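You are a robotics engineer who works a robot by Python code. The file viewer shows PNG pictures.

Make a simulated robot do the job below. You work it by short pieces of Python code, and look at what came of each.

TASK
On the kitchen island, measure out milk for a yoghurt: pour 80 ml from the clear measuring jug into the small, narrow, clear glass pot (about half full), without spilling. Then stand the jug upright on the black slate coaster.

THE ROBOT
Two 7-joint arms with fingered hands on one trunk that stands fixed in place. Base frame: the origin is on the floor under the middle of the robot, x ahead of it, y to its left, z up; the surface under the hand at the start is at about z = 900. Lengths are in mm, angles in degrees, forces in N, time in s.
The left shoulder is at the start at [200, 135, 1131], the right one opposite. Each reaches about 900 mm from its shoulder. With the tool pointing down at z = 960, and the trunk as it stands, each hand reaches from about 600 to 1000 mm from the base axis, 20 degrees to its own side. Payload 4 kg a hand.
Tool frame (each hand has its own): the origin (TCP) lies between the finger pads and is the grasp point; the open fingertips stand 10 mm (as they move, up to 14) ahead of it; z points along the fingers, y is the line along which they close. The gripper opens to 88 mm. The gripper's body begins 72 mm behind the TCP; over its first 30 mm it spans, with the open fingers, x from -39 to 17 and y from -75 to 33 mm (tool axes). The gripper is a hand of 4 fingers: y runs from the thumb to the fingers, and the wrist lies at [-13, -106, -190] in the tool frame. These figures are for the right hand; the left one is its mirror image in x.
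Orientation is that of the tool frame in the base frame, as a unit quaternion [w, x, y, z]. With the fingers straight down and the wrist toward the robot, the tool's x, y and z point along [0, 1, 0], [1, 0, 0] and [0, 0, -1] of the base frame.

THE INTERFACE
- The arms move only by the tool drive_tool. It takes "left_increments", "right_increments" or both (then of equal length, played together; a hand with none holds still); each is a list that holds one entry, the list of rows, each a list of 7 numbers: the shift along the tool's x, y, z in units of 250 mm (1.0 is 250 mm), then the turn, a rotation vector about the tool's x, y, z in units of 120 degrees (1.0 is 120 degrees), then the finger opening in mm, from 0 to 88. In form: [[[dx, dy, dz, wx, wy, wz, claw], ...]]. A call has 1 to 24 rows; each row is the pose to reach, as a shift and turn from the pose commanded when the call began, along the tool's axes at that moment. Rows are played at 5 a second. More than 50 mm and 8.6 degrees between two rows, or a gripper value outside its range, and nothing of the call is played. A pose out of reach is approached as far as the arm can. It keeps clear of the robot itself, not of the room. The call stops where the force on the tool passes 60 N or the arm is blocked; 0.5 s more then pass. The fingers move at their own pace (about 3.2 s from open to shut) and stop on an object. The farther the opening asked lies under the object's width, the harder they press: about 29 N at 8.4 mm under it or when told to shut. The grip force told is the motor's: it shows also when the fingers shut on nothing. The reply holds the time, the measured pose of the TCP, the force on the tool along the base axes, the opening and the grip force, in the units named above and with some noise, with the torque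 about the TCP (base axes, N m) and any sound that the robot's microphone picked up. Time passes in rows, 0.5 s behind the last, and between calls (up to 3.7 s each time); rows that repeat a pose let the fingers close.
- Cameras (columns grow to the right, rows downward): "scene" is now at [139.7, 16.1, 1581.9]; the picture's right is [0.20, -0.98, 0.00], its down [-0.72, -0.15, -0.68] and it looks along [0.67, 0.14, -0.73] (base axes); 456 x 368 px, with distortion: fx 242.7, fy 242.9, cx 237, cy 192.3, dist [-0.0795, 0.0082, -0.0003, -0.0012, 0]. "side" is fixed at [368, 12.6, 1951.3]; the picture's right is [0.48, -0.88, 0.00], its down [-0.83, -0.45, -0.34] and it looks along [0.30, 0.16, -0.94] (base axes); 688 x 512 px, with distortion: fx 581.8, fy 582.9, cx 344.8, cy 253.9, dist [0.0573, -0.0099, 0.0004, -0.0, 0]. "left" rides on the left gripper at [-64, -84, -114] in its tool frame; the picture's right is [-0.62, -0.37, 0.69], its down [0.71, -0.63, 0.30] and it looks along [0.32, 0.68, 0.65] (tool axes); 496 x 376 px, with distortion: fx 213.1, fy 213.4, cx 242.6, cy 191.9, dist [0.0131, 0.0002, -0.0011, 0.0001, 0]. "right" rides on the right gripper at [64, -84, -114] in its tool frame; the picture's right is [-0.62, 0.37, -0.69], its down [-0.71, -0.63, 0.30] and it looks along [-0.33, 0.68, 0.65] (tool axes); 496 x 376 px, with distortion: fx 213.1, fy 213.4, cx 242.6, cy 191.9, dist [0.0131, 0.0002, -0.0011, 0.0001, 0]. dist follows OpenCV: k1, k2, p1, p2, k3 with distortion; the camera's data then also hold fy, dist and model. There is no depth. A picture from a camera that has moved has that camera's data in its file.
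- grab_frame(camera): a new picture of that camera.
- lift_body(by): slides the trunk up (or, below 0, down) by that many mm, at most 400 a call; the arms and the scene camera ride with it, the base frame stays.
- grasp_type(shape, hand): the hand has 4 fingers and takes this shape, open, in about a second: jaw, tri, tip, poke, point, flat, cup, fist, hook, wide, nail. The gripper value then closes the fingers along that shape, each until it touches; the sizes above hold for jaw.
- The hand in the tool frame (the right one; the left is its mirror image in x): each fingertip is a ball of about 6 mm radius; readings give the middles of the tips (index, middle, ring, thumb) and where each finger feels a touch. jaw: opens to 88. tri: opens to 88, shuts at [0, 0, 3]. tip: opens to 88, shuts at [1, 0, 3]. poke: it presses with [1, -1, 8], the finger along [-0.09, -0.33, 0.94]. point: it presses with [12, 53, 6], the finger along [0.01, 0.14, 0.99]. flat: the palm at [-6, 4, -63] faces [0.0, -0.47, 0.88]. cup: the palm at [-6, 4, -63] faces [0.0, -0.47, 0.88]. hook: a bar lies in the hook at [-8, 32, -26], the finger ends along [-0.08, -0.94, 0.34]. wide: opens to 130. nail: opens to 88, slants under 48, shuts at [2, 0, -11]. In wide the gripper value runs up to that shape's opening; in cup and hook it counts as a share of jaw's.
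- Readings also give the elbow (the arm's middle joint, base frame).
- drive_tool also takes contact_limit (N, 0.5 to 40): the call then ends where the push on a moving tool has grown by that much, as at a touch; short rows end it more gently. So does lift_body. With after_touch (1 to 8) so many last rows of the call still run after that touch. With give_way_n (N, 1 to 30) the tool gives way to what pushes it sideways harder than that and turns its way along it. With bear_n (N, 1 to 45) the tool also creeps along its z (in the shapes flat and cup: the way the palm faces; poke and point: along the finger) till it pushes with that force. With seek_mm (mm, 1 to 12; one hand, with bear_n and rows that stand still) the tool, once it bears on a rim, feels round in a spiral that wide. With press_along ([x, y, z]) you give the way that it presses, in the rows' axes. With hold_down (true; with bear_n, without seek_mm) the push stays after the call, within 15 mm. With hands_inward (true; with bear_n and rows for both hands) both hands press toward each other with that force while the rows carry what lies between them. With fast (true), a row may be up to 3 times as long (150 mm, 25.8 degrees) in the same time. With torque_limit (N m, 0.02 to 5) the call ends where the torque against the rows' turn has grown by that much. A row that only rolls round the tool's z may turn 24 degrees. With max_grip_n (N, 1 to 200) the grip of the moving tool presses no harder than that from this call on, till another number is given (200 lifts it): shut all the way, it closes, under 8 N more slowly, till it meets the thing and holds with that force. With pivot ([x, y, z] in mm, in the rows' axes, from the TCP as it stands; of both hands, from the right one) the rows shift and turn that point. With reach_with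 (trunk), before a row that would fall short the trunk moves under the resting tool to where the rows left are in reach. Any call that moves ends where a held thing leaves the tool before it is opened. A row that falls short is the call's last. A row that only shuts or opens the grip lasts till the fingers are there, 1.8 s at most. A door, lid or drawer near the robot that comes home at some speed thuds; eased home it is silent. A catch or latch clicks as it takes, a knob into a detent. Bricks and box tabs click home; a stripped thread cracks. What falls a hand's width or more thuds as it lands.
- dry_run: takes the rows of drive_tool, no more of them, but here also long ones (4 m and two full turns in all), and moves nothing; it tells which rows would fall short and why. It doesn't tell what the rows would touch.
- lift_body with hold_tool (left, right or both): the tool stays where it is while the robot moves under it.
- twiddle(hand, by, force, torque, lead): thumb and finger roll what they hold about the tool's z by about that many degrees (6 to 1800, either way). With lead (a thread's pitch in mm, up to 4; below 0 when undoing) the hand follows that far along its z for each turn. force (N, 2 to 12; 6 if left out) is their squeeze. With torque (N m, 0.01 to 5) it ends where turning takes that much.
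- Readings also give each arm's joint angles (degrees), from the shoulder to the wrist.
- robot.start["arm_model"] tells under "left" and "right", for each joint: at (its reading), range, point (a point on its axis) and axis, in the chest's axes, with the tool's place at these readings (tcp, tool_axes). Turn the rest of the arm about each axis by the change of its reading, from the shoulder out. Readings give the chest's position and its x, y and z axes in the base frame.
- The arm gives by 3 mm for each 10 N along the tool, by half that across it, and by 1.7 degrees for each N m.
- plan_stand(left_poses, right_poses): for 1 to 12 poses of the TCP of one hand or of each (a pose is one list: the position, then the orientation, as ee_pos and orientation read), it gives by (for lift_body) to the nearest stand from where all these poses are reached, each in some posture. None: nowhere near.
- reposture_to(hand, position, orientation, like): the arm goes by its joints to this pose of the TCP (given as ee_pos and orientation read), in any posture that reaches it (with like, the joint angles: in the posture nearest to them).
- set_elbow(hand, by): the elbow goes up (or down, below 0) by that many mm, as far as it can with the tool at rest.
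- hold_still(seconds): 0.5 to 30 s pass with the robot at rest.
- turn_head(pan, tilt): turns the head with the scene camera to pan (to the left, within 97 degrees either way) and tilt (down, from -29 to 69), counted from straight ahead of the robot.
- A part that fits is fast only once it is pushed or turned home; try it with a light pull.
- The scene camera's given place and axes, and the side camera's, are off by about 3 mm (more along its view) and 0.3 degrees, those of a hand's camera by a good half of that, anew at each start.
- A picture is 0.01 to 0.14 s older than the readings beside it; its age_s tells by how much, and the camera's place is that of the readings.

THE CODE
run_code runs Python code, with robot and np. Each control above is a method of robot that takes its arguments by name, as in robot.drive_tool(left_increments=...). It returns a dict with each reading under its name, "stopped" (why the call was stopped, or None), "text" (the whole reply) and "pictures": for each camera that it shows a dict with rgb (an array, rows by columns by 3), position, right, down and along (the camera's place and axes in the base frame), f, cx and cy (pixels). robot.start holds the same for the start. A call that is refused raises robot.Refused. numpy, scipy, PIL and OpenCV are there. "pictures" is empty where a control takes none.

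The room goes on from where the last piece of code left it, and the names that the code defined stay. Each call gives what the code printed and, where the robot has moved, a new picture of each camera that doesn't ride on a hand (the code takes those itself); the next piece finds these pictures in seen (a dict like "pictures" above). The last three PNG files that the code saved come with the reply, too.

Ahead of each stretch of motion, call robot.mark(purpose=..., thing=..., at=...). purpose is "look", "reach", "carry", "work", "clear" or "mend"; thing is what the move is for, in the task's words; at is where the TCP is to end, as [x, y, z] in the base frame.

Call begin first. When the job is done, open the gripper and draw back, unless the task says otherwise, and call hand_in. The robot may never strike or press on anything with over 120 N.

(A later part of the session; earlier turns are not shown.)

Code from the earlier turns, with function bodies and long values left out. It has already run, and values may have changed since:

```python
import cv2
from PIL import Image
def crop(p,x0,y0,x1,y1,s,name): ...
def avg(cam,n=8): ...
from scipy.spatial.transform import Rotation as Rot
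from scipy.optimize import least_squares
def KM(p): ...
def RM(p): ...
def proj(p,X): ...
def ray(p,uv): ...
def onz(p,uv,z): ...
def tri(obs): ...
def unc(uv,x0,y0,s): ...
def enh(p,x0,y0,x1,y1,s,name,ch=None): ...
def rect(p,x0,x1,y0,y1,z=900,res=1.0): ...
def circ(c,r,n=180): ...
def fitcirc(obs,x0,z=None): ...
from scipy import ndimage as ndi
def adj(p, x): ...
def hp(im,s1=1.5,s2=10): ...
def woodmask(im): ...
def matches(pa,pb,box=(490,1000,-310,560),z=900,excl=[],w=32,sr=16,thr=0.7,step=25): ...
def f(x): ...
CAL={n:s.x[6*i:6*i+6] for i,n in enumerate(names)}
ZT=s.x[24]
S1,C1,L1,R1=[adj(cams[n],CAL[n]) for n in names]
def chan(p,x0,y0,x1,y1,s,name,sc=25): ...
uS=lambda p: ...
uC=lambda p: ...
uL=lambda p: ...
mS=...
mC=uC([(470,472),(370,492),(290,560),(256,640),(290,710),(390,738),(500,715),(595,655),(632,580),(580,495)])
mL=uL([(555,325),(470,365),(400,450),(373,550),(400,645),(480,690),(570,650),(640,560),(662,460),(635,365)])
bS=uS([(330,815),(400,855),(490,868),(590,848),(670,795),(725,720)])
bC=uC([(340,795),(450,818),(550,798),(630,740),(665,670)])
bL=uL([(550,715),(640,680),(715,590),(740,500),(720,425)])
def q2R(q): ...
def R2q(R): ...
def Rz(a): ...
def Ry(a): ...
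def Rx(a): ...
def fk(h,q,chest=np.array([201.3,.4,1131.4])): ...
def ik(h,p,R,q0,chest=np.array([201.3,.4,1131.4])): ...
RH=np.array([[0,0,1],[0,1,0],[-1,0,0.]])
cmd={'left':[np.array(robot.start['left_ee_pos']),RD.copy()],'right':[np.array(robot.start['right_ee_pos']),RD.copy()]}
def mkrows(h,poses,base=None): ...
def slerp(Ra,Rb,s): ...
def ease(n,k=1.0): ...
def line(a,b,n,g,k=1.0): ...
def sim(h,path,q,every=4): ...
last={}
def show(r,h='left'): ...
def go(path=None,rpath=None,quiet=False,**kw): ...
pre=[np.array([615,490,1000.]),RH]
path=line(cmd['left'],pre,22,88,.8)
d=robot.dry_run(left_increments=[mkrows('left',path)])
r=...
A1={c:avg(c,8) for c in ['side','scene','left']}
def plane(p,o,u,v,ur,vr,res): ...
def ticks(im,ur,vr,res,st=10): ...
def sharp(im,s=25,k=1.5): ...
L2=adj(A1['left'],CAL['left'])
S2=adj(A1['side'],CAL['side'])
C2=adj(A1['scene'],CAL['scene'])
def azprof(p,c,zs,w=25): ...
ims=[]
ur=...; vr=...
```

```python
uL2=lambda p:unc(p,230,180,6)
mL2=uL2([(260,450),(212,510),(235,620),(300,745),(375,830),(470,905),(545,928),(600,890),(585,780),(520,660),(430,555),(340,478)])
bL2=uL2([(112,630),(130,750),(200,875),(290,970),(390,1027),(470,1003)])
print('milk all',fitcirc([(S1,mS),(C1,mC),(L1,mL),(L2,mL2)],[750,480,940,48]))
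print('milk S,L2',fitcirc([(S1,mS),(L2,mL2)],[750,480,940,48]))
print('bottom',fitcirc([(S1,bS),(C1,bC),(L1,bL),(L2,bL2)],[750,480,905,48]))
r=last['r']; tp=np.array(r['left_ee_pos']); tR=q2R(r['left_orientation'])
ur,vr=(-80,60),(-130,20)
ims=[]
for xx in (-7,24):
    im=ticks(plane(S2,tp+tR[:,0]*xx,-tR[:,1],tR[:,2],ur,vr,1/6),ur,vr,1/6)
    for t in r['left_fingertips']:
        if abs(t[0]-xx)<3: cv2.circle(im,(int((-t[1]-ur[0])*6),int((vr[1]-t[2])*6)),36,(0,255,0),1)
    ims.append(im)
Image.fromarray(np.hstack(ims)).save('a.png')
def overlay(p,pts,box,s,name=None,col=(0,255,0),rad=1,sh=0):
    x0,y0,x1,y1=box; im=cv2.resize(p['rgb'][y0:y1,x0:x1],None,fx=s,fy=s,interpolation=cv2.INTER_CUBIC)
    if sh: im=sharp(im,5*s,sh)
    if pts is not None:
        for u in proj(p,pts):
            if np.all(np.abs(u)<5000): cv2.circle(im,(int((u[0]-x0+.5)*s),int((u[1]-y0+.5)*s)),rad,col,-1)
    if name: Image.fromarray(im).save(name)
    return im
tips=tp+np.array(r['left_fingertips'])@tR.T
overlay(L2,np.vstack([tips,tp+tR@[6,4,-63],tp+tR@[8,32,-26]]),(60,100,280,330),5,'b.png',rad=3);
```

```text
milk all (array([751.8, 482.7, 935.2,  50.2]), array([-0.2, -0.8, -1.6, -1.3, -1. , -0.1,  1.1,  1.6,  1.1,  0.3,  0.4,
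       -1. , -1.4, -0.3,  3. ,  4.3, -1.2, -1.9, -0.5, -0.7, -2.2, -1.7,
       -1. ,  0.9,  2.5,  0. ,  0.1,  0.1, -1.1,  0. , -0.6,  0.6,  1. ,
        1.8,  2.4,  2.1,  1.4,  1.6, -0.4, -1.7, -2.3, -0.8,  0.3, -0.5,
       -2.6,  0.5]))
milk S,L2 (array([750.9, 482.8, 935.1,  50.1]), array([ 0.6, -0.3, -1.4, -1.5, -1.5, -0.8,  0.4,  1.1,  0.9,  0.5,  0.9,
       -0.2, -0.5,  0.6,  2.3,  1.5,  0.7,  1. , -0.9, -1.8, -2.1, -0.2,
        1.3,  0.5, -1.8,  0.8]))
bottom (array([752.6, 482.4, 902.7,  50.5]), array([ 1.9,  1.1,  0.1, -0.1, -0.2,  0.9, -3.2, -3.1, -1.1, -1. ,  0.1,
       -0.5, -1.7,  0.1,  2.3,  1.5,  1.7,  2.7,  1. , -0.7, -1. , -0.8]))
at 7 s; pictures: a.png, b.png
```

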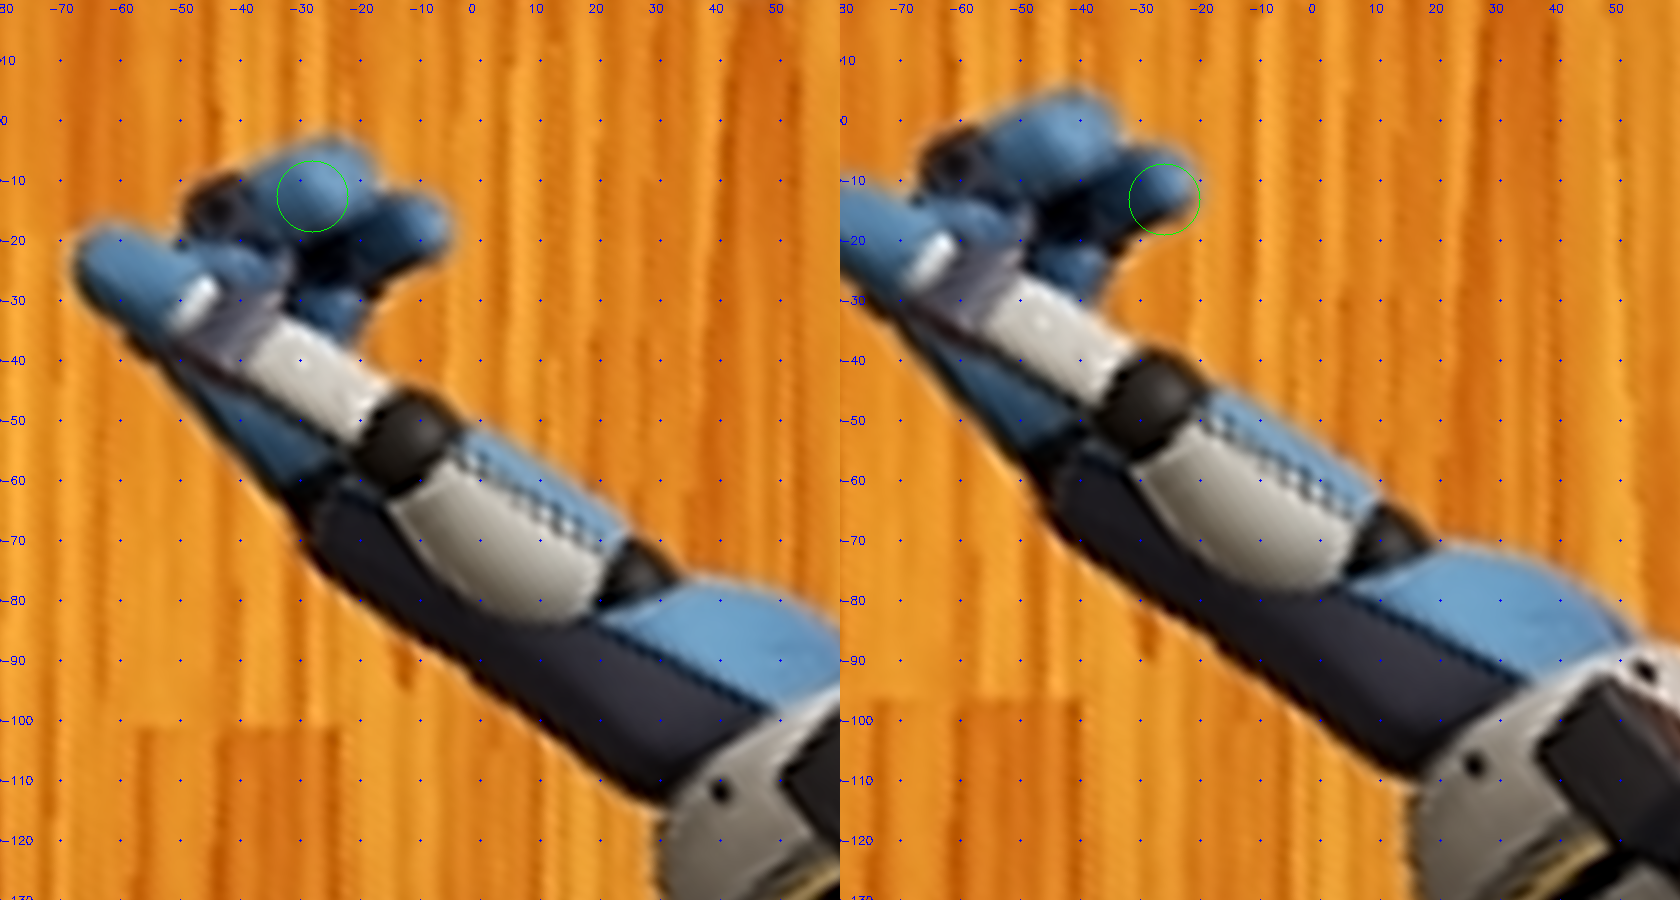

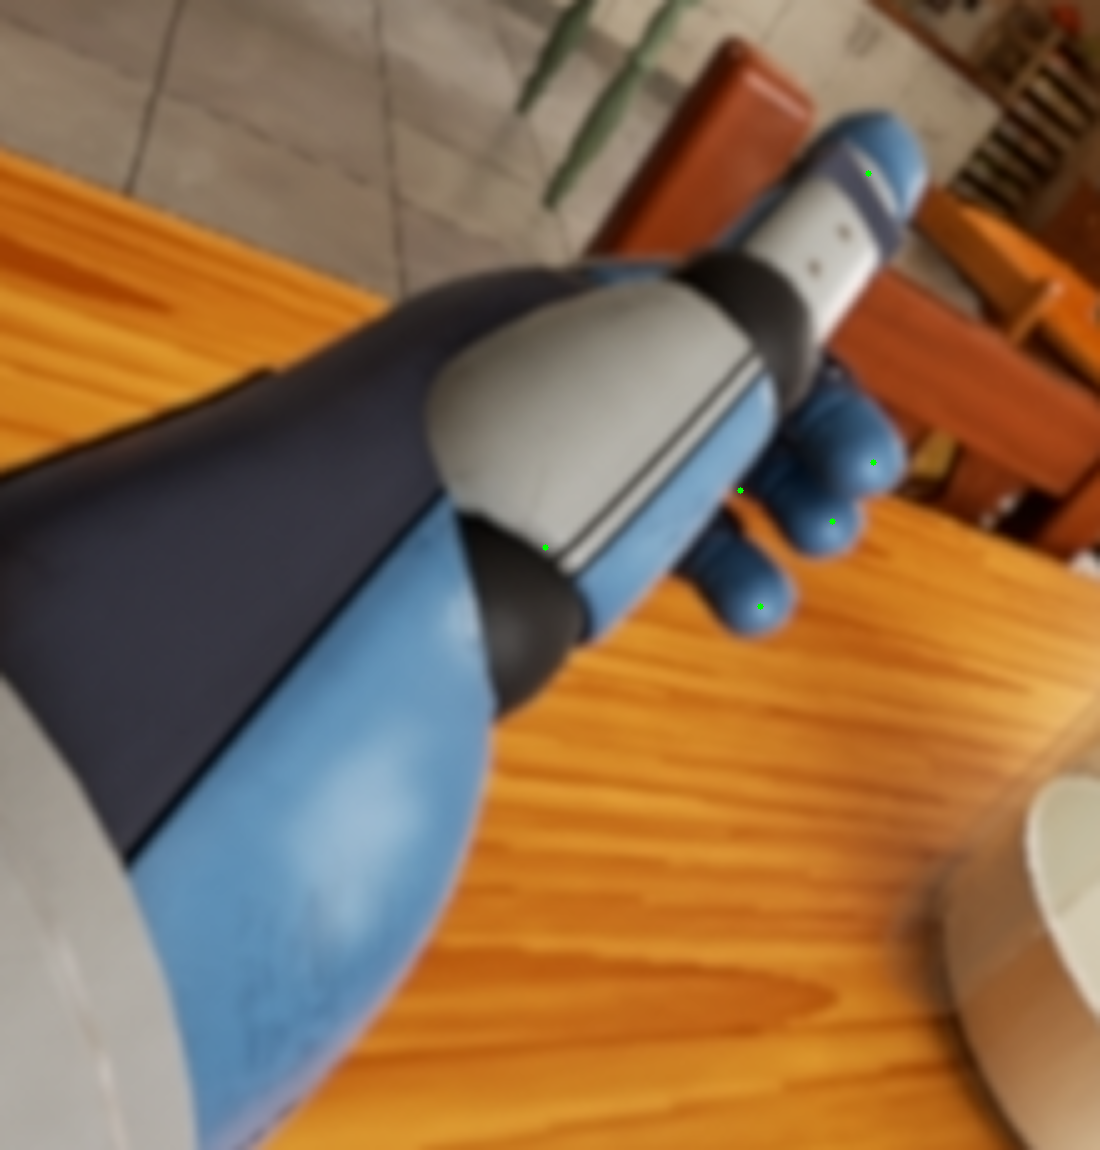

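```python
q0=np.array(last['r']['left_joint angles'])
H=np.array([661,485.5,1003.])
for psi in (0,8,15,20,25):
    R=Rz(psi)@RH
    tgt=[H-R@np.array([0,5,-56]),R]
    print('psi',psi); path=line(cmd['left'],tgt,12,88)
    q=sim('left',path,q0,12)
    print(robot.dry_run(left_increments=[mkrows('left',path)])['text'][:600])
crop(A1['side'],100,230,220,370,7,'a.png')
```

```text
psi 0
11 [ 717.  480. 1003.] q [  81.   80.   57.  115.  163.   73. -144.] e0.0 elb [ 287.  485. 1174.] wr [527. 375. 990.]
every row is in reach
left fingertips at the last pose, as now bent (base frame): [[703.0, 509.0, 1009.0], [708.0, 513.0, 995.0], [703.0, 507.0, 979.0], [681.0, 522.0, 1044.0]]
psi 8
11 [ 717.  488. 1003.] q [  85.   95.   70.  114.  163.   78. -164.] e0.0 elb [ 267.  489. 1087.] wr [544. 357. 990.]
every row is in reach
left fingertips at the last pose, as now bent (base frame): [[699.0, 515.0, 1009.0], [704.0, 519.0, 995.0], [700.0, 513.0, 979.0], [676.0, 524.0, 1044.0]]
psi 15
11 [ 716.  495. 1003.] q [  83.  101.   74.  113.  163.   84. -170.] e0.0 elb [ 277.  481. 1056.] wr [560. 344. 990.]
every row is in reach
left fingertips at the last pose, as now bent (base frame): [[695.0, 519.0, 1009.0], [699.0, 524.0, 995.0], [696.0, 517.0, 979.0], [671.0, 526.0, 1044.0]]
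psi 20
11 [ 715.  500. 1003.] q [  81.  102.   75.  111.  163.   90. -171.] e2.2 elb [ 290.  476. 1048.] wr [573. 336. 988.]
every row is in reach
left fingertips at the last pose, as now bent (base frame): [[692.0, 522.0, 1009.0], [696.0, 528.0, 995.0], [693.0, 520.0, 979.0], [667.0, 527.0, 1044.0]]
psi 25
11 [ 714.  505. 1003.] q [  79.  103.   76.  109.  163.   95. -171.] e5.7 elb [ 303.  471. 1043.] wr [586. 329. 985.]
every row is in reach
left fingertips at the last pose, as now bent (base frame): [[689.0, 525.0, 1009.0], [692.0, 531.0, 995.0], [690.0, 523.0, 979.0], [664.0, 527.0, 1044.0]]
at 7 s; pictures: scene, side, a.png
```

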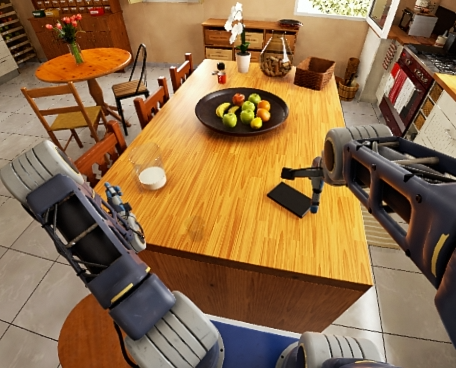

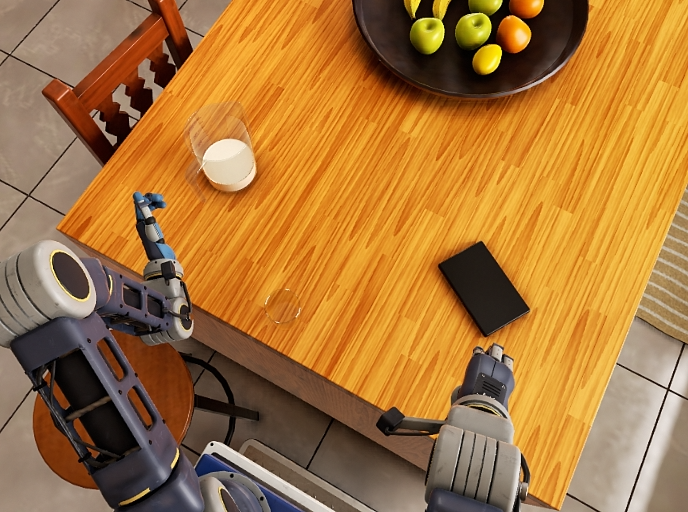

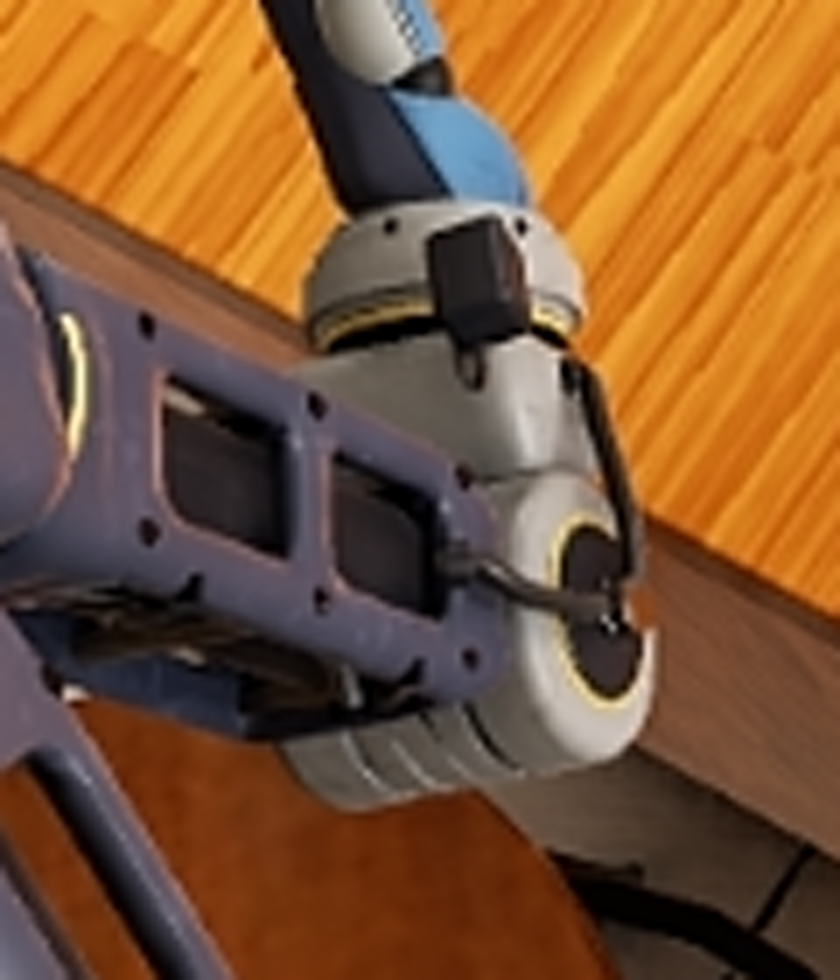

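```python
from scipy.interpolate import CubicSpline
Rg=Rz(6)@RH
def at(y,z,R=None): return H-(Rg if R is None else R)@np.array([0,y,z])
keys=np.array([cmd['left'][0],at(-4,15),at(-3,-16),at(4,-30),at(17,-33)])
dd=np.r_[0,np.cumsum(np.linalg.norm(np.diff(keys,axis=0),axis=1))]; sp=CubicSpline(dd/dd[-1],keys,bc_type='natural')
path=[(sp(s),slerp(RH,Rg,min(1,s*1.3)),88) for s in ease(16,.9)]
tipsH=np.array([[-7,27.9,-12.8],[8,32.3,-7.3],[23.4,25.9,-13.2],[8,47,-12],[8,52,-33],[8,38,-47]])
strap=np.array([H[:2]+(Rz(-3)@[0,t,0])[:2] for t in np.linspace(-9,9,7)])
for p,R,g in path:
    T=(p+tipsH@R.T)[:,:2]
    print(p.round(0),'strap clr %.1f'%(np.linalg.norm(T[:,None]-strap[None],axis=2).min()-10),'wall clr %.1f'%(np.linalg.norm(T-[751,481.5],axis=1).min()-62.5))
robot.mark(purpose='reach',thing='handle of the clear measuring jug',at=keys[-1].tolist())
r=go(path)
def look(n=6,cs=('side','scene','left')): return {c:adj(avg(c,n),CAL[c]) for c in cs}
B=look()
overlay(B['left'],None,(100,100,400,370),4,'a.png',sh=.8); overlay(B['side'],None,(150,90,310,330),5,'b.png');
```

```text
[ 616.  490. 1000.] strap clr 49.2 wall clr 85.1
[ 620.  489. 1001.] strap clr 46.3 wall clr 82.1
[ 624.  489. 1001.] strap clr 42.2 wall clr 77.7
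[ 630.  488. 1002.] strap clr 37.2 wall clr 72.2
[ 637.  488. 1002.] strap clr 31.7 wall clr 66.0
[ 644.  488. 1003.] strap clr 26.3 wall clr 59.3
[ 652.  488. 1003.] strap clr 20.9 wall clr 52.5
[ 660.  490. 1003.] strap clr 15.9 wall clr 45.7
[ 668.  490. 1003.] strap clr 12.3 wall clr 38.7
[ 676.  490. 1003.] strap clr 10.3 wall clr 31.5
[ 684.  489. 1003.] strap clr 9.9 wall clr 24.0
[ 690.  486. 1003.] strap clr 10.2 wall clr 17.4
[ 693.  481. 1003.] strap clr 9.6 wall clr 12.7
[ 695.  477. 1003.] strap clr 8.7 wall clr 9.6
[ 695.  474. 1003.] strap clr 8.4 wall clr 7.8
[ 696.  472. 1003.] strap clr 8.4 wall clr 7.1
t 10.3 stopped None
   left_ee_pos [695.4, 471.7, 1002.0]
   left_orientation [0.705, -0.037, 0.707, 0.037]
   left_ft_force [-0.3, 1.0, 0.3]
   left_ft_torque [0.04, 0.01, -0.02]
   left_finger_gap 40.2
   left_finger_force 0.1
   left_shape hook
   left_fingertips [[-7.0, 27.9, -12.8], [7.9, 32.3, -7.3], [23.4, 25.9, -13.2], [-40.4, 41.2, -35.5]]
   left_joint angles [84.9, 87.3, 63.0, 120.1, 164.0, 80.9, -155.2]
   left_elbow [264.6, 490.6, 1131.1]
   left joints allow a turn about the tool's z of [80.0, 0.0]
   chest [201.4, 0.8, 1131.3]
   err [-0.2 -0.3 -1. ] [-0.01  0.16  0.  ]
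at 10 s; pictures: scene, side, a.png, b.png
```

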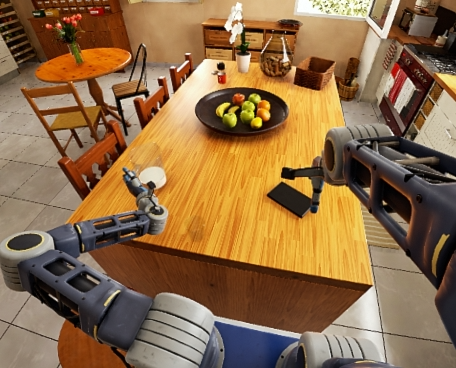

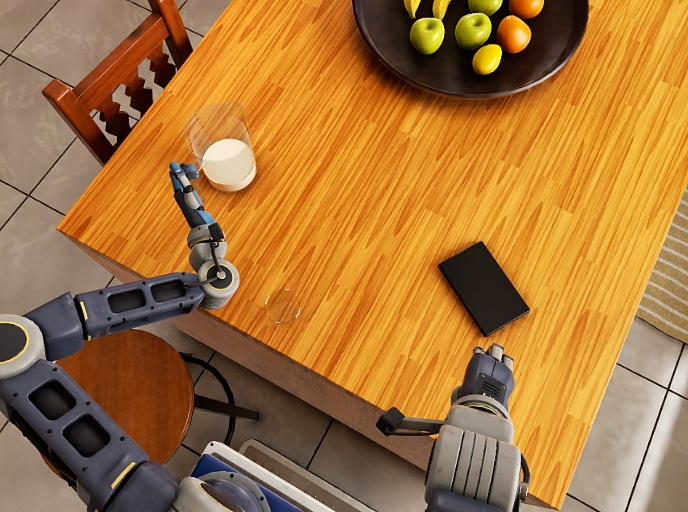

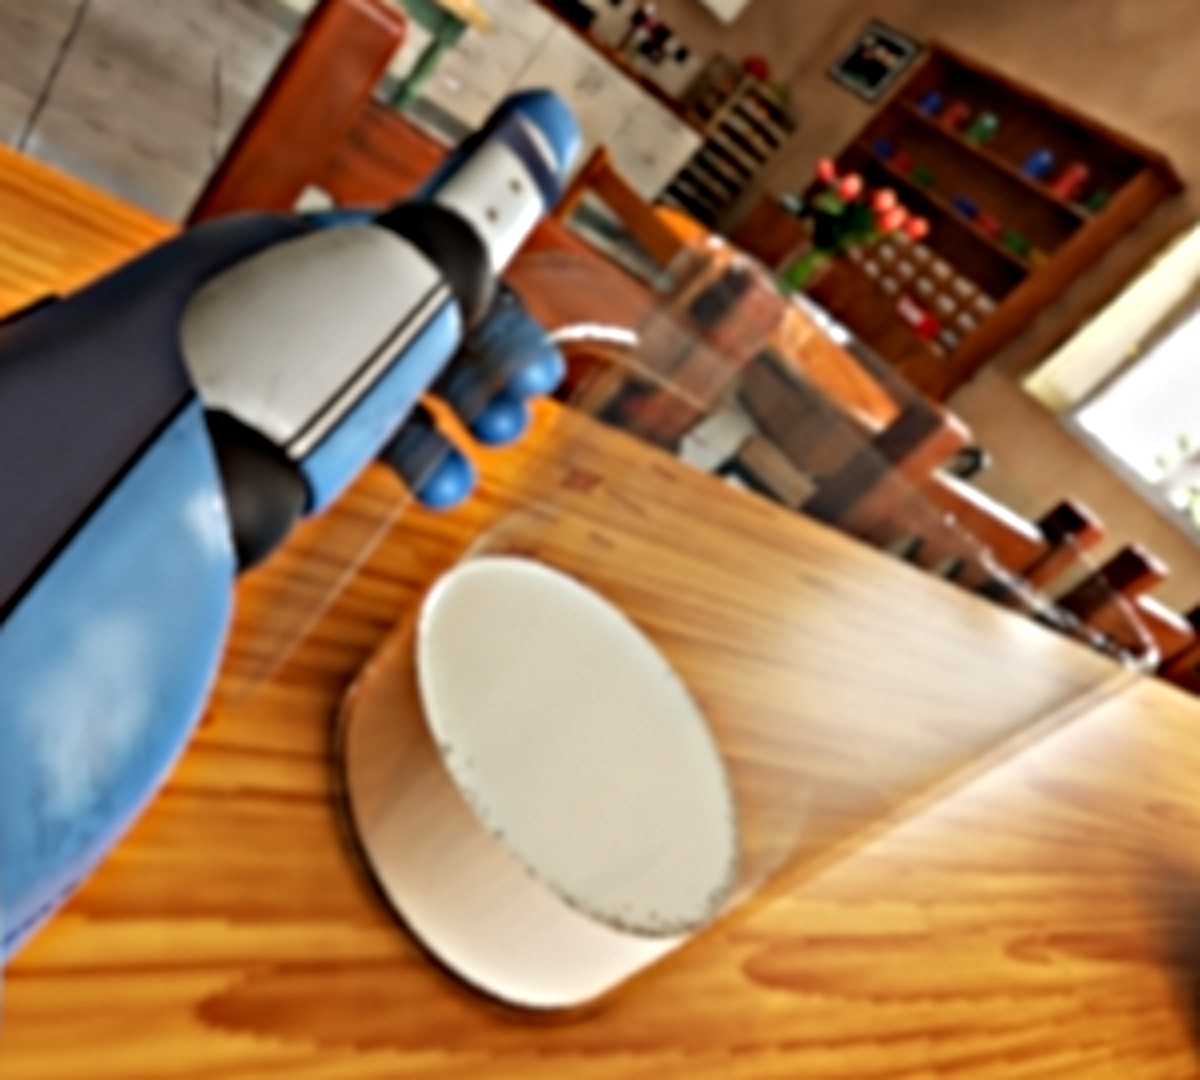

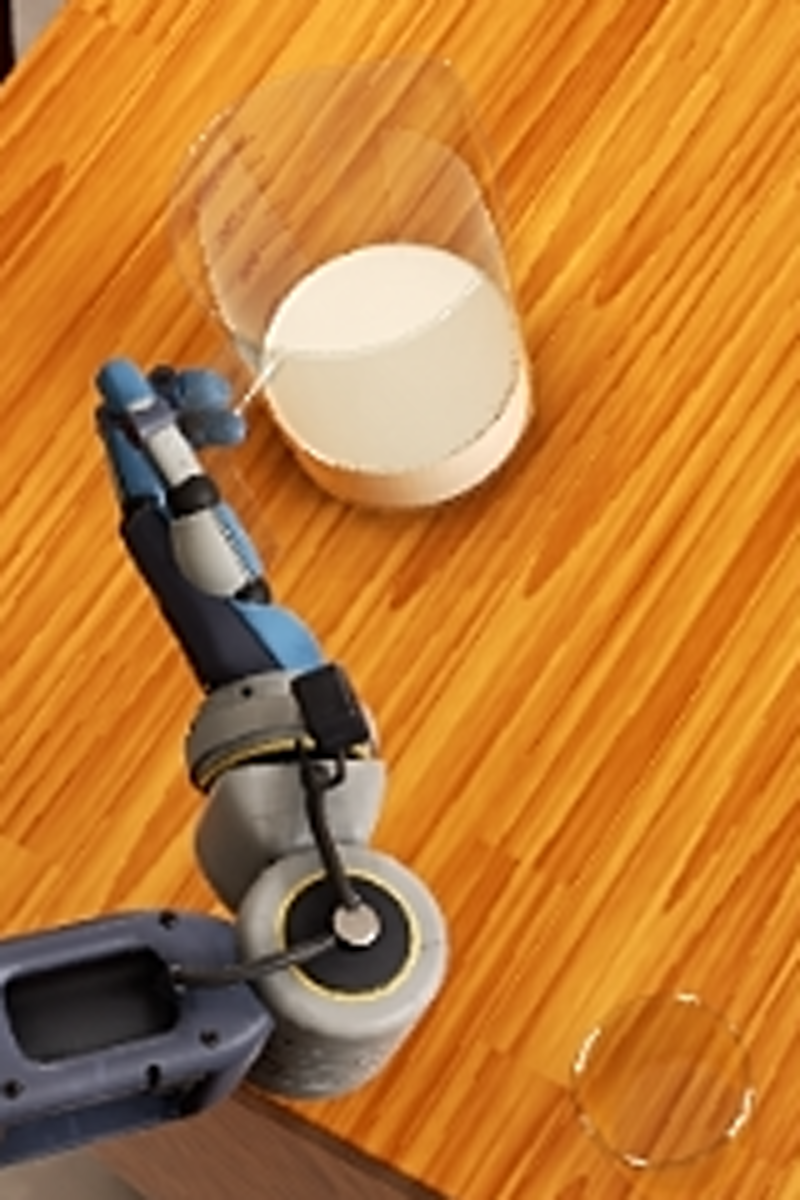

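```python
Bg=look(12); L3=Bg['left']
def refine(p,box,excl,ref=None,w=24,sr=8,pri_=(1.5,1.5,1.5,.25,.25,.25),step=15,verbose=True):
    ref=ref or S1
    m=matches(ref,p,box=box,z=ZT,excl=excl,w=w,sr=sr,step=step,thr=.65)
    if len(m)<4: print('few',len(m)); return p
    a=onz(ref,np.array([k[0] for k in m]),ZT); uv=np.array([k[1] for k in m]); sg=np.array([k[2] for k in m])
    def f(x):
        e=((onz(adj(p,x),uv,ZT)-a)[:,:2]/sg).ravel(); return np.r_[np.sign(e)*np.sqrt(2*(np.sqrt(1+e*e)-1))*.7,x/np.array(pri_)]
    s=least_squares(f,np.full(6,1e-2))
    if verbose: print('refine',len(m),np.median([k[4] for k in m],0).round(1),s.x.round(2),s.fun.std().round(2))
    return adj(p,s.x)
L2r=refine(L2,(485,1000,250,650),[(790,500,110),(900,540,120),(570,230,70)])
L3r=refine(L3,(485,1100,250,650),[(790,500,110),(900,560,130),(570,230,70)])
def white_edge(p,c,rmax,n=72,ch=None):
    im=p['rgb'].astype(float); v=im[...,2] if ch is None else ch
    out=[]
    for t in np.linspace(0,2*np.pi,n,endpoint=False):
        rr=np.arange(0,rmax,.1); pr=ndi.map_coordinates(v,[c[1]+rr*np.sin(t),c[0]+rr*np.cos(t)],order=3,mode='nearest')
        g=ndi.gaussian_filter1d(pr,4,order=1); i=g.argmin(); out.append((c[0]+rr[i]*np.cos(t),c[1]+rr[i]*np.sin(t)))
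    return np.array(out)
e3=white_edge(L3r,proj(L3r,[751,481,937])[0],70); e2=white_edge(L2r,proj(L2r,[751,481,937])[0],52)
uL3=lambda p:unc(p,100,100,4)
mL3=uL3([(490,557),(430,590),(417,660),(440,745),(490,830),(560,895),(650,937),(715,915),(738,840),(715,745),(650,645),(570,578)])
bL3=uL3([(345,710),(350,800),(400,905),(470,980),(545,1008),(610,990)])
print(fitcirc([(L2r,mL2),(L3r,mL3),(S1,mS)],[750,480,940,48]))
print(fitcirc([(L2r,bL2),(L3r,bL3),(S1,bS)],[750,480,905,48]))
pts=np.vstack([circ((751.3,481.3,1041.7),58.4,60),circ((751.3,481.3,936),50.2,60),[[823.1,476.6,1042.4]]])
overlay(L3r,pts,(170,140,410,365),5,'a.png',sh=.8);
def virt(p,tgt,hw,hh,res):
    d=np.array(tgt,float)-p['position']; d/=np.linalg.norm(d); u=np.cross(d,[0,0,1.]); u/=np.linalg.norm(u); v=np.cross(u,d)
    return plane(p,tgt,u,v,(-hw,hw),(-hh,hh),res)
Image.fromarray(sharp(virt(L3r,(740,481,980),100,100,.2),30,1.2)).save('b.png')
```

```text
refine 8 [-3.5  2.2] [ 2.2   1.33 -0.43  0.1  -0.19  0.01] 0.47
refine 14 [-5.   0.5] [ 1.11 -0.14 -0.2   0.03 -0.13  0.03] 0.38
(array([750. , 480.6, 937.3,  50. ]), array([ 0.4, -0.1, -0.3,  0.5, -0.9, -1.3, -1.3,  0.8,  2. ,  0.6, -2.5,
       -0.7,  0.2,  1. ,  0.8,  0.5,  0.7,  0.1,  0.8,  0.5,  0.1, -0.1,
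       -0.5,  0.3,  1.2,  0.7, -0.2, -0.4, -0.7, -0.4,  0.2,  0.3, -0.3,
       -0.8, -0.3, -0.9, -0.8,  0.8]))
(array([751.1, 481.3, 905.5,  51.1]), array([-1.4,  0.9,  0.4, -0.2,  0.3,  0.8,  0.4,  0.2, -0.1,  0.7,  0.1,
       -0.9,  0.7,  0. , -0.9, -0.9, -0.8,  0.6]))
at 10 s; pictures: a.png, b.png
```

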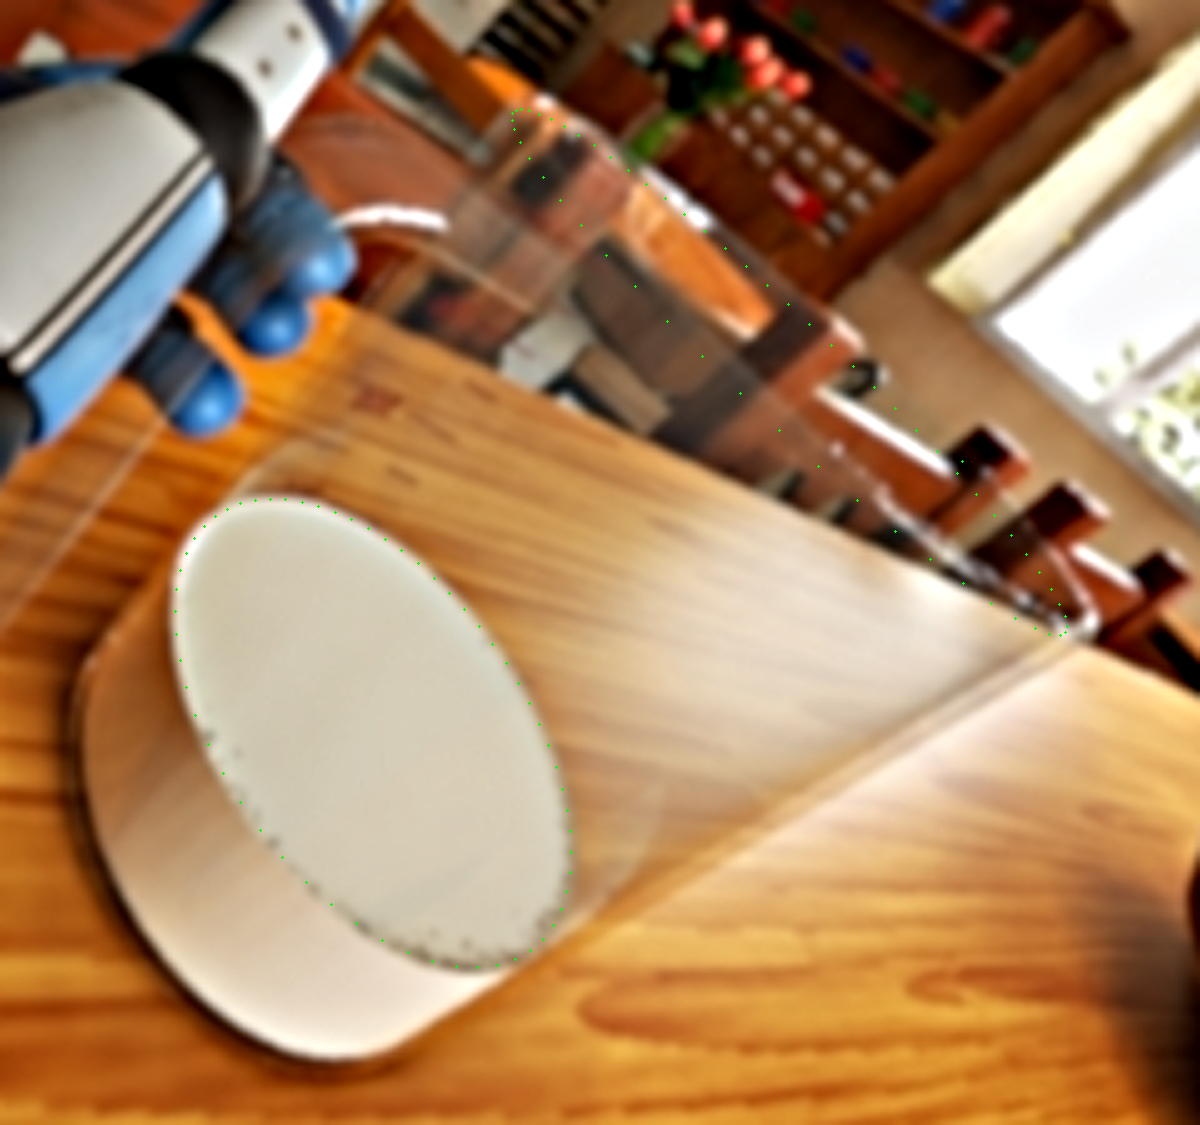

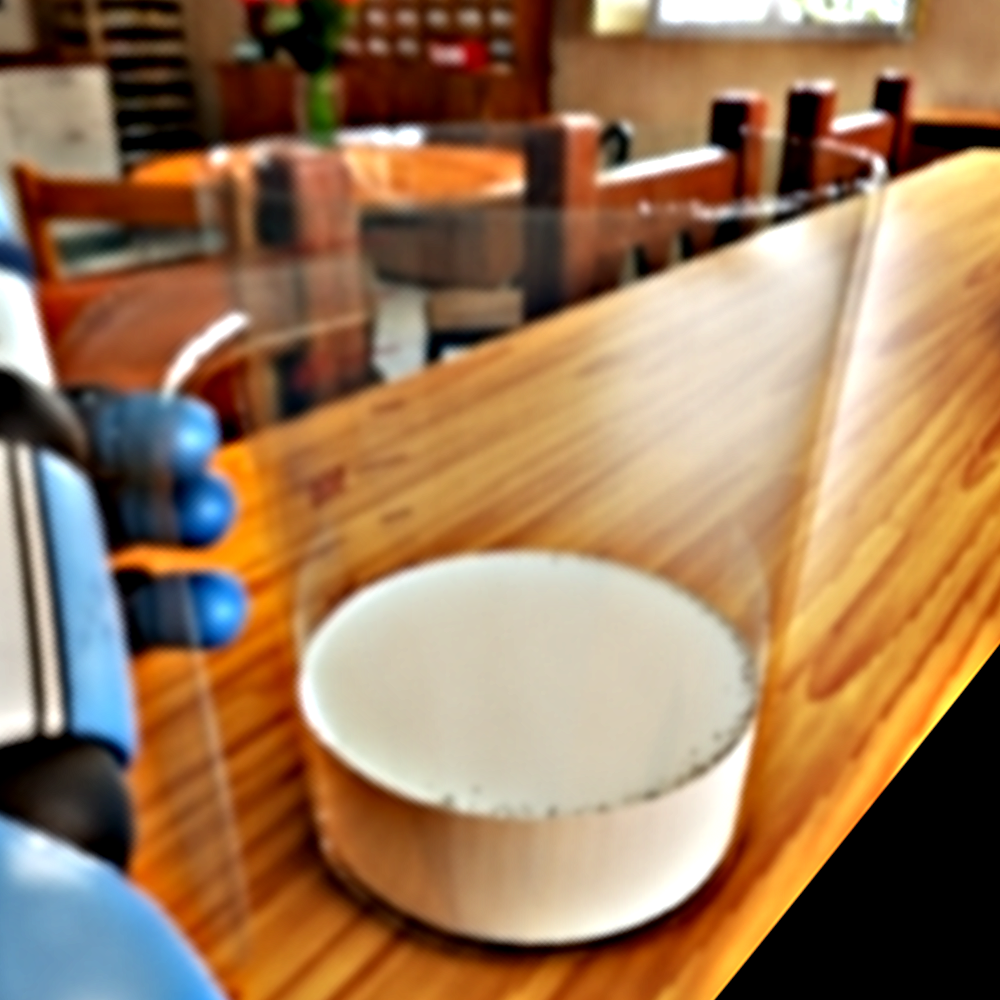

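```python
robot.mark(purpose='reach',thing='handle of the clear measuring jug',at=at(14,-39).tolist())
r0=robot.hold_still(seconds=2); print(r0['text'][:900])
r=go(line(cmd['left'],[at(14,-39),Rg],4,66))
B=look(4)
overlay(B['left'],None,(100,100,400,370),4,'a.png',sh=.8); overlay(B['side'],None,(150,90,280,240),7,'b.png');
```

```text
t: 12.3
left_ee_pos: [695.2, 471.7, 1001.7]
left_orientation: [0.705, -0.037, 0.707, 0.036]
left_ft_force: [-0.1, -0.8, 0.0]
left_mean force: [-0.16, 0.2, 0.12]
left_ft_torque: [0.01, 0.0, -0.01]
left_finger_gap: 40.2
left_finger_force: 0.1
left_shape: hook
left_fingertips: [[-7.0, 27.9, -12.8], [7.9, 32.3, -7.3], [23.4, 25.9, -13.2], [-40.4, 41.2, -35.5]]
left_joint angles: [84.9, 87.3, 63.0, 120.1, 164.0, 80.9, -155.2]
left_elbow: [264.6, 490.6, 1131.1]
right_ee_pos: [522.4, -78.9, 1201.5]
right_orientation: [0.0, 0.707, 0.708, -0.001]
right_ft_force: [0.5, 0.8, 0.0]
right_mean force: [0.13, 0.13, 0.0]
right_ft_torque: [-0.03, -0.01, -0.02]
right_finger_gap: 87.6
right_finger_force: 0.0
right_shape: jaw
right_fingertips: [[4.4, 50.0, 1.8], [-9.2, 50.2, 2.6], [-22.9, 49.7, 0.1], [0.0, -49.3, 1.8]]
right_joint angles: [-3.1, -20.3, 6.0, 132.9, -7.0, 30.9, 14.3]
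right_elbow: [112.1, -136.
t 13.5 stopped None
   left_ee_pos [699.4, 475.4, 1002.8]
   left_orientation [0.705, -0.037, 0.707, 0.036]
   left_ft_force [0.1, 1.3, 0.0]
   left_ft_torque [0.0, -0.01, 0.0]
   left_finger_gap 30.0
   left_finger_force 0.0
   left_shape hook
   left_fingertips [[-6.0, 15.9, -19.7], [7.9, 18.9, -14.8], [22.9, 15.1, -18.8], [-40.4, 41.2, -35.5]]
   left_joint angles [84.9, 88.3, 63.8, 118.9, 163.8, 79.9, -156.0]
   left_elbow [266.3, 491.7, 1126.5]
   left joints allow a turn about the tool's z of [80.0, 0.0]
   chest [201.8, 0.1, 1131.2]
   err [-1.8 -0.3 -0.2] [-0.09  0.16 -0.08]
at 14 s; pictures: scene, side, a.png, b.png
```

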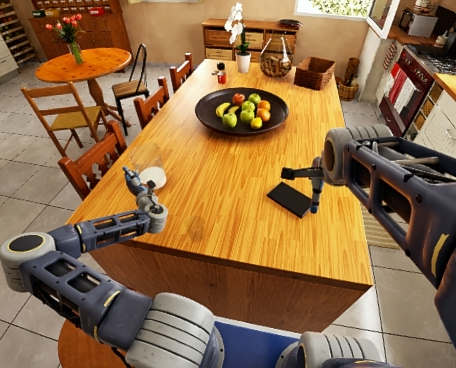

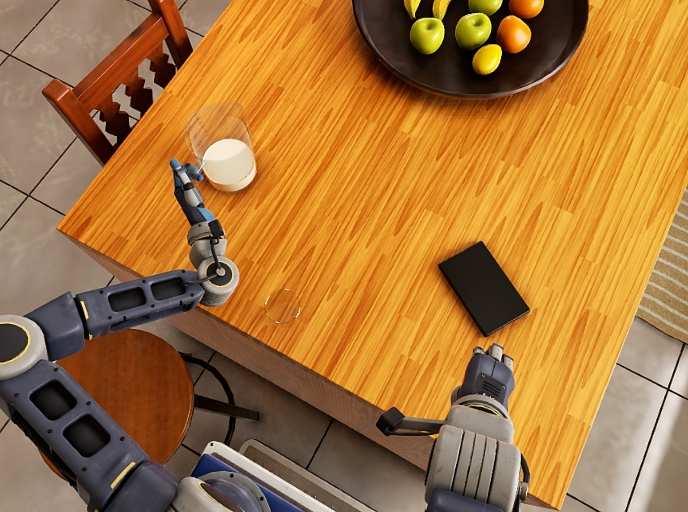

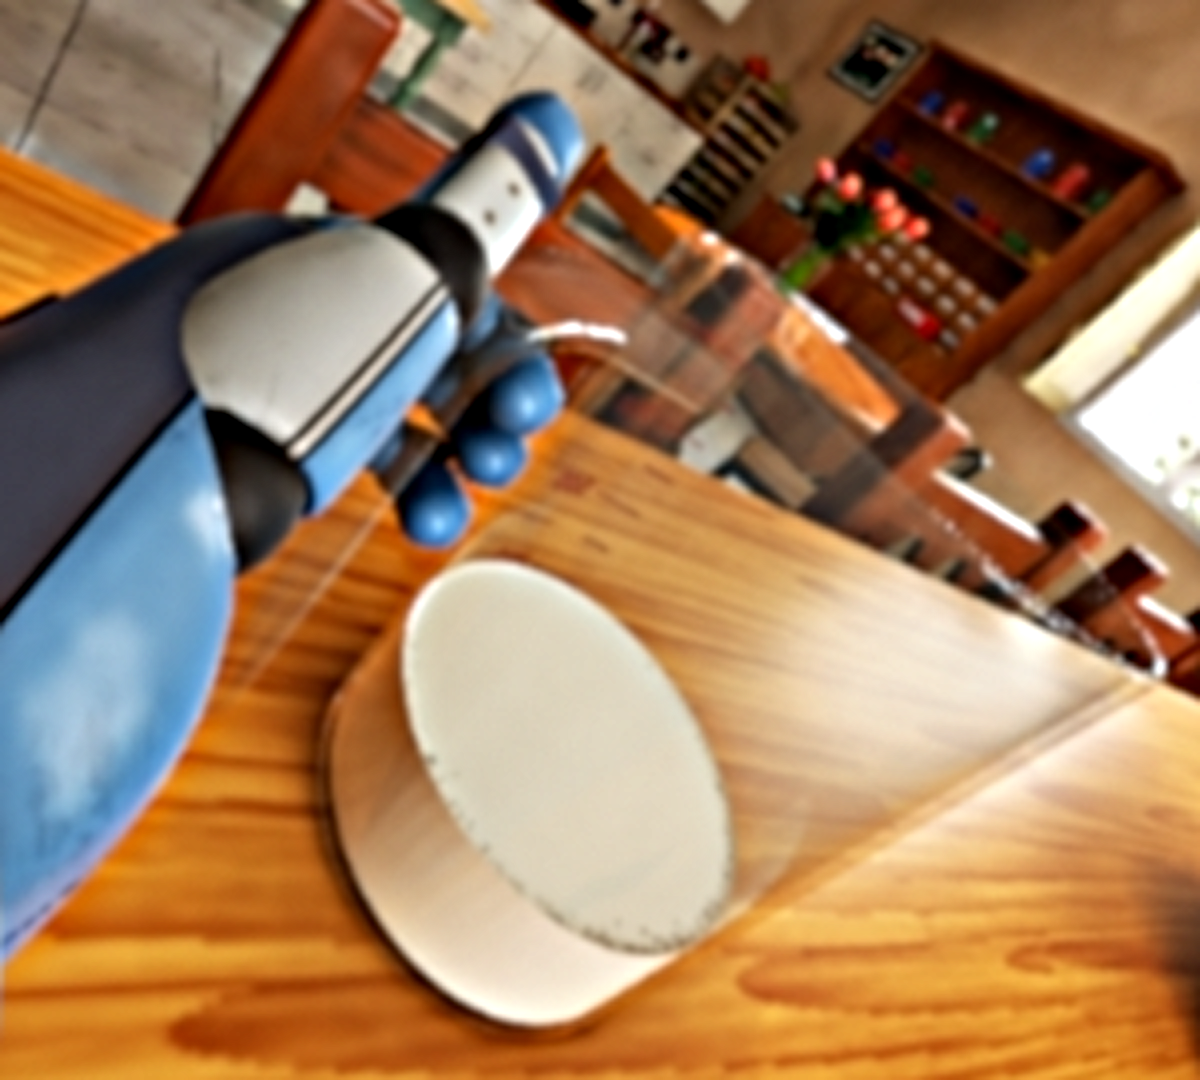

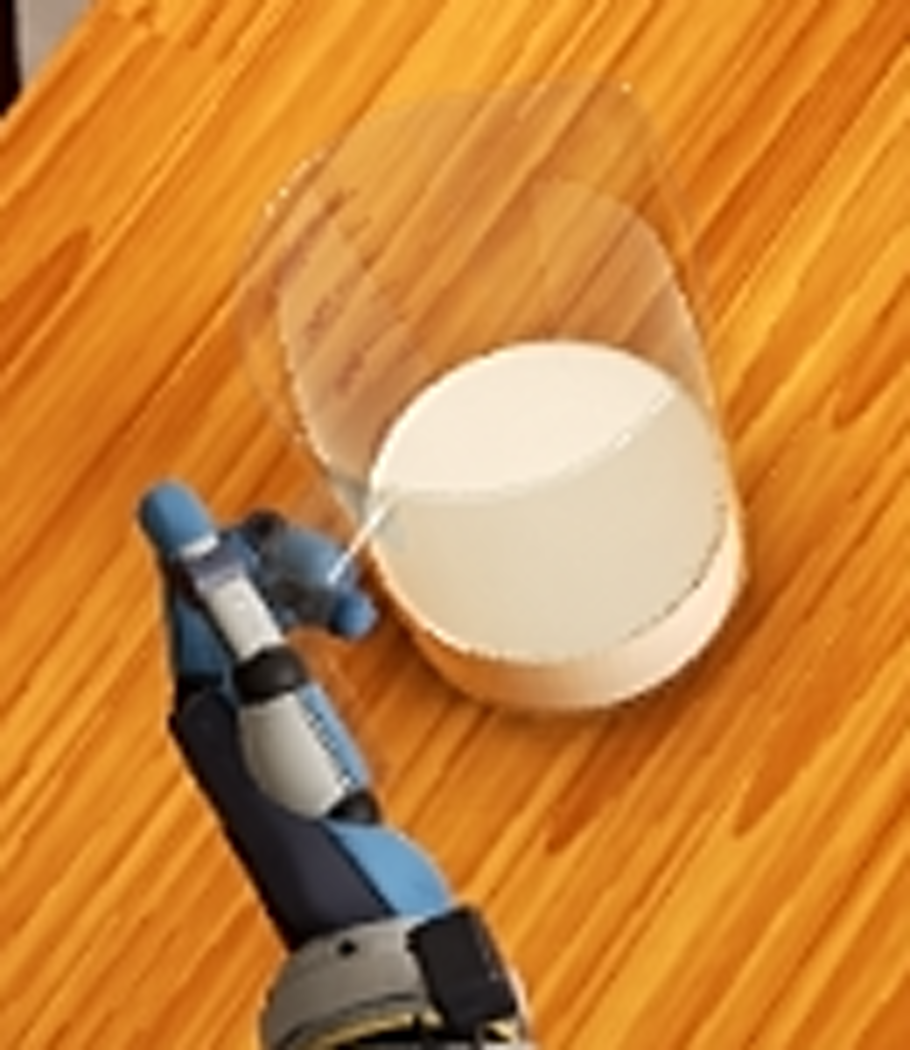

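```python
Rg=Rz(11)@RH
tgt=[at(6,-52),Rg]
robot.mark(purpose='reach',thing='handle of the clear measuring jug',at=tgt[0].tolist())
path=[(p,R,g) for (p,R,_),g in zip(line(cmd['left'],tgt,8,0,.6),[60,54,49,44,40,36,36,36])]
print(robot.dry_run(left_increments=[mkrows('left',path)])['text'][:200])
r=go(path)
B=look(4)
overlay(B['left'],None,(100,100,420,376),4,'a.png',sh=.8); overlay(B['side'],None,(150,90,280,240),7,'b.png');
```

```text
every row is in reach
left fingertips at the last pose, as now bent (base frame): [[689.0, 503.0, 1009.0], [694.0, 506.0, 995.0], [690.0, 501.0, 980.0], [670.0, 523.0, 1044.0]]
t 15.4 stopped None
   left_ee_pos [712.2, 489.5, 1002.1]
   left_orientation [0.703, -0.067, 0.705, 0.066]
   left_ft_force [-1.4, -0.5, 0.1]
   left_ft_torque [-0.01, 0.01, -0.04]
   left_finger_gap 16.7
   left_finger_force 0.0
   left_shape hook
   left_fingertips [[-6.0, 7.9, -31.0], [8.4, 7.6, -25.8], [22.7, 4.2, -30.9], [-41.9, 41.6, -34.8]]
   left_touch [None, None, None, [-22.9, 2.1, -52.6]]
   left_joint angles [84.6, 95.9, 70.5, 114.9, 163.8, 81.4, -165.0]
   left_elbow [269.6, 486.5, 1083.3]
   left joints allow a turn about the tool's z of [80.0, 0.0]
   chest [201.8, 0.1, 1131.3]
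   err [-1.  -0.  -0.9] [-0.1   0.15 -0.21]
at 15 s; pictures: scene, side, a.png, b.png
```

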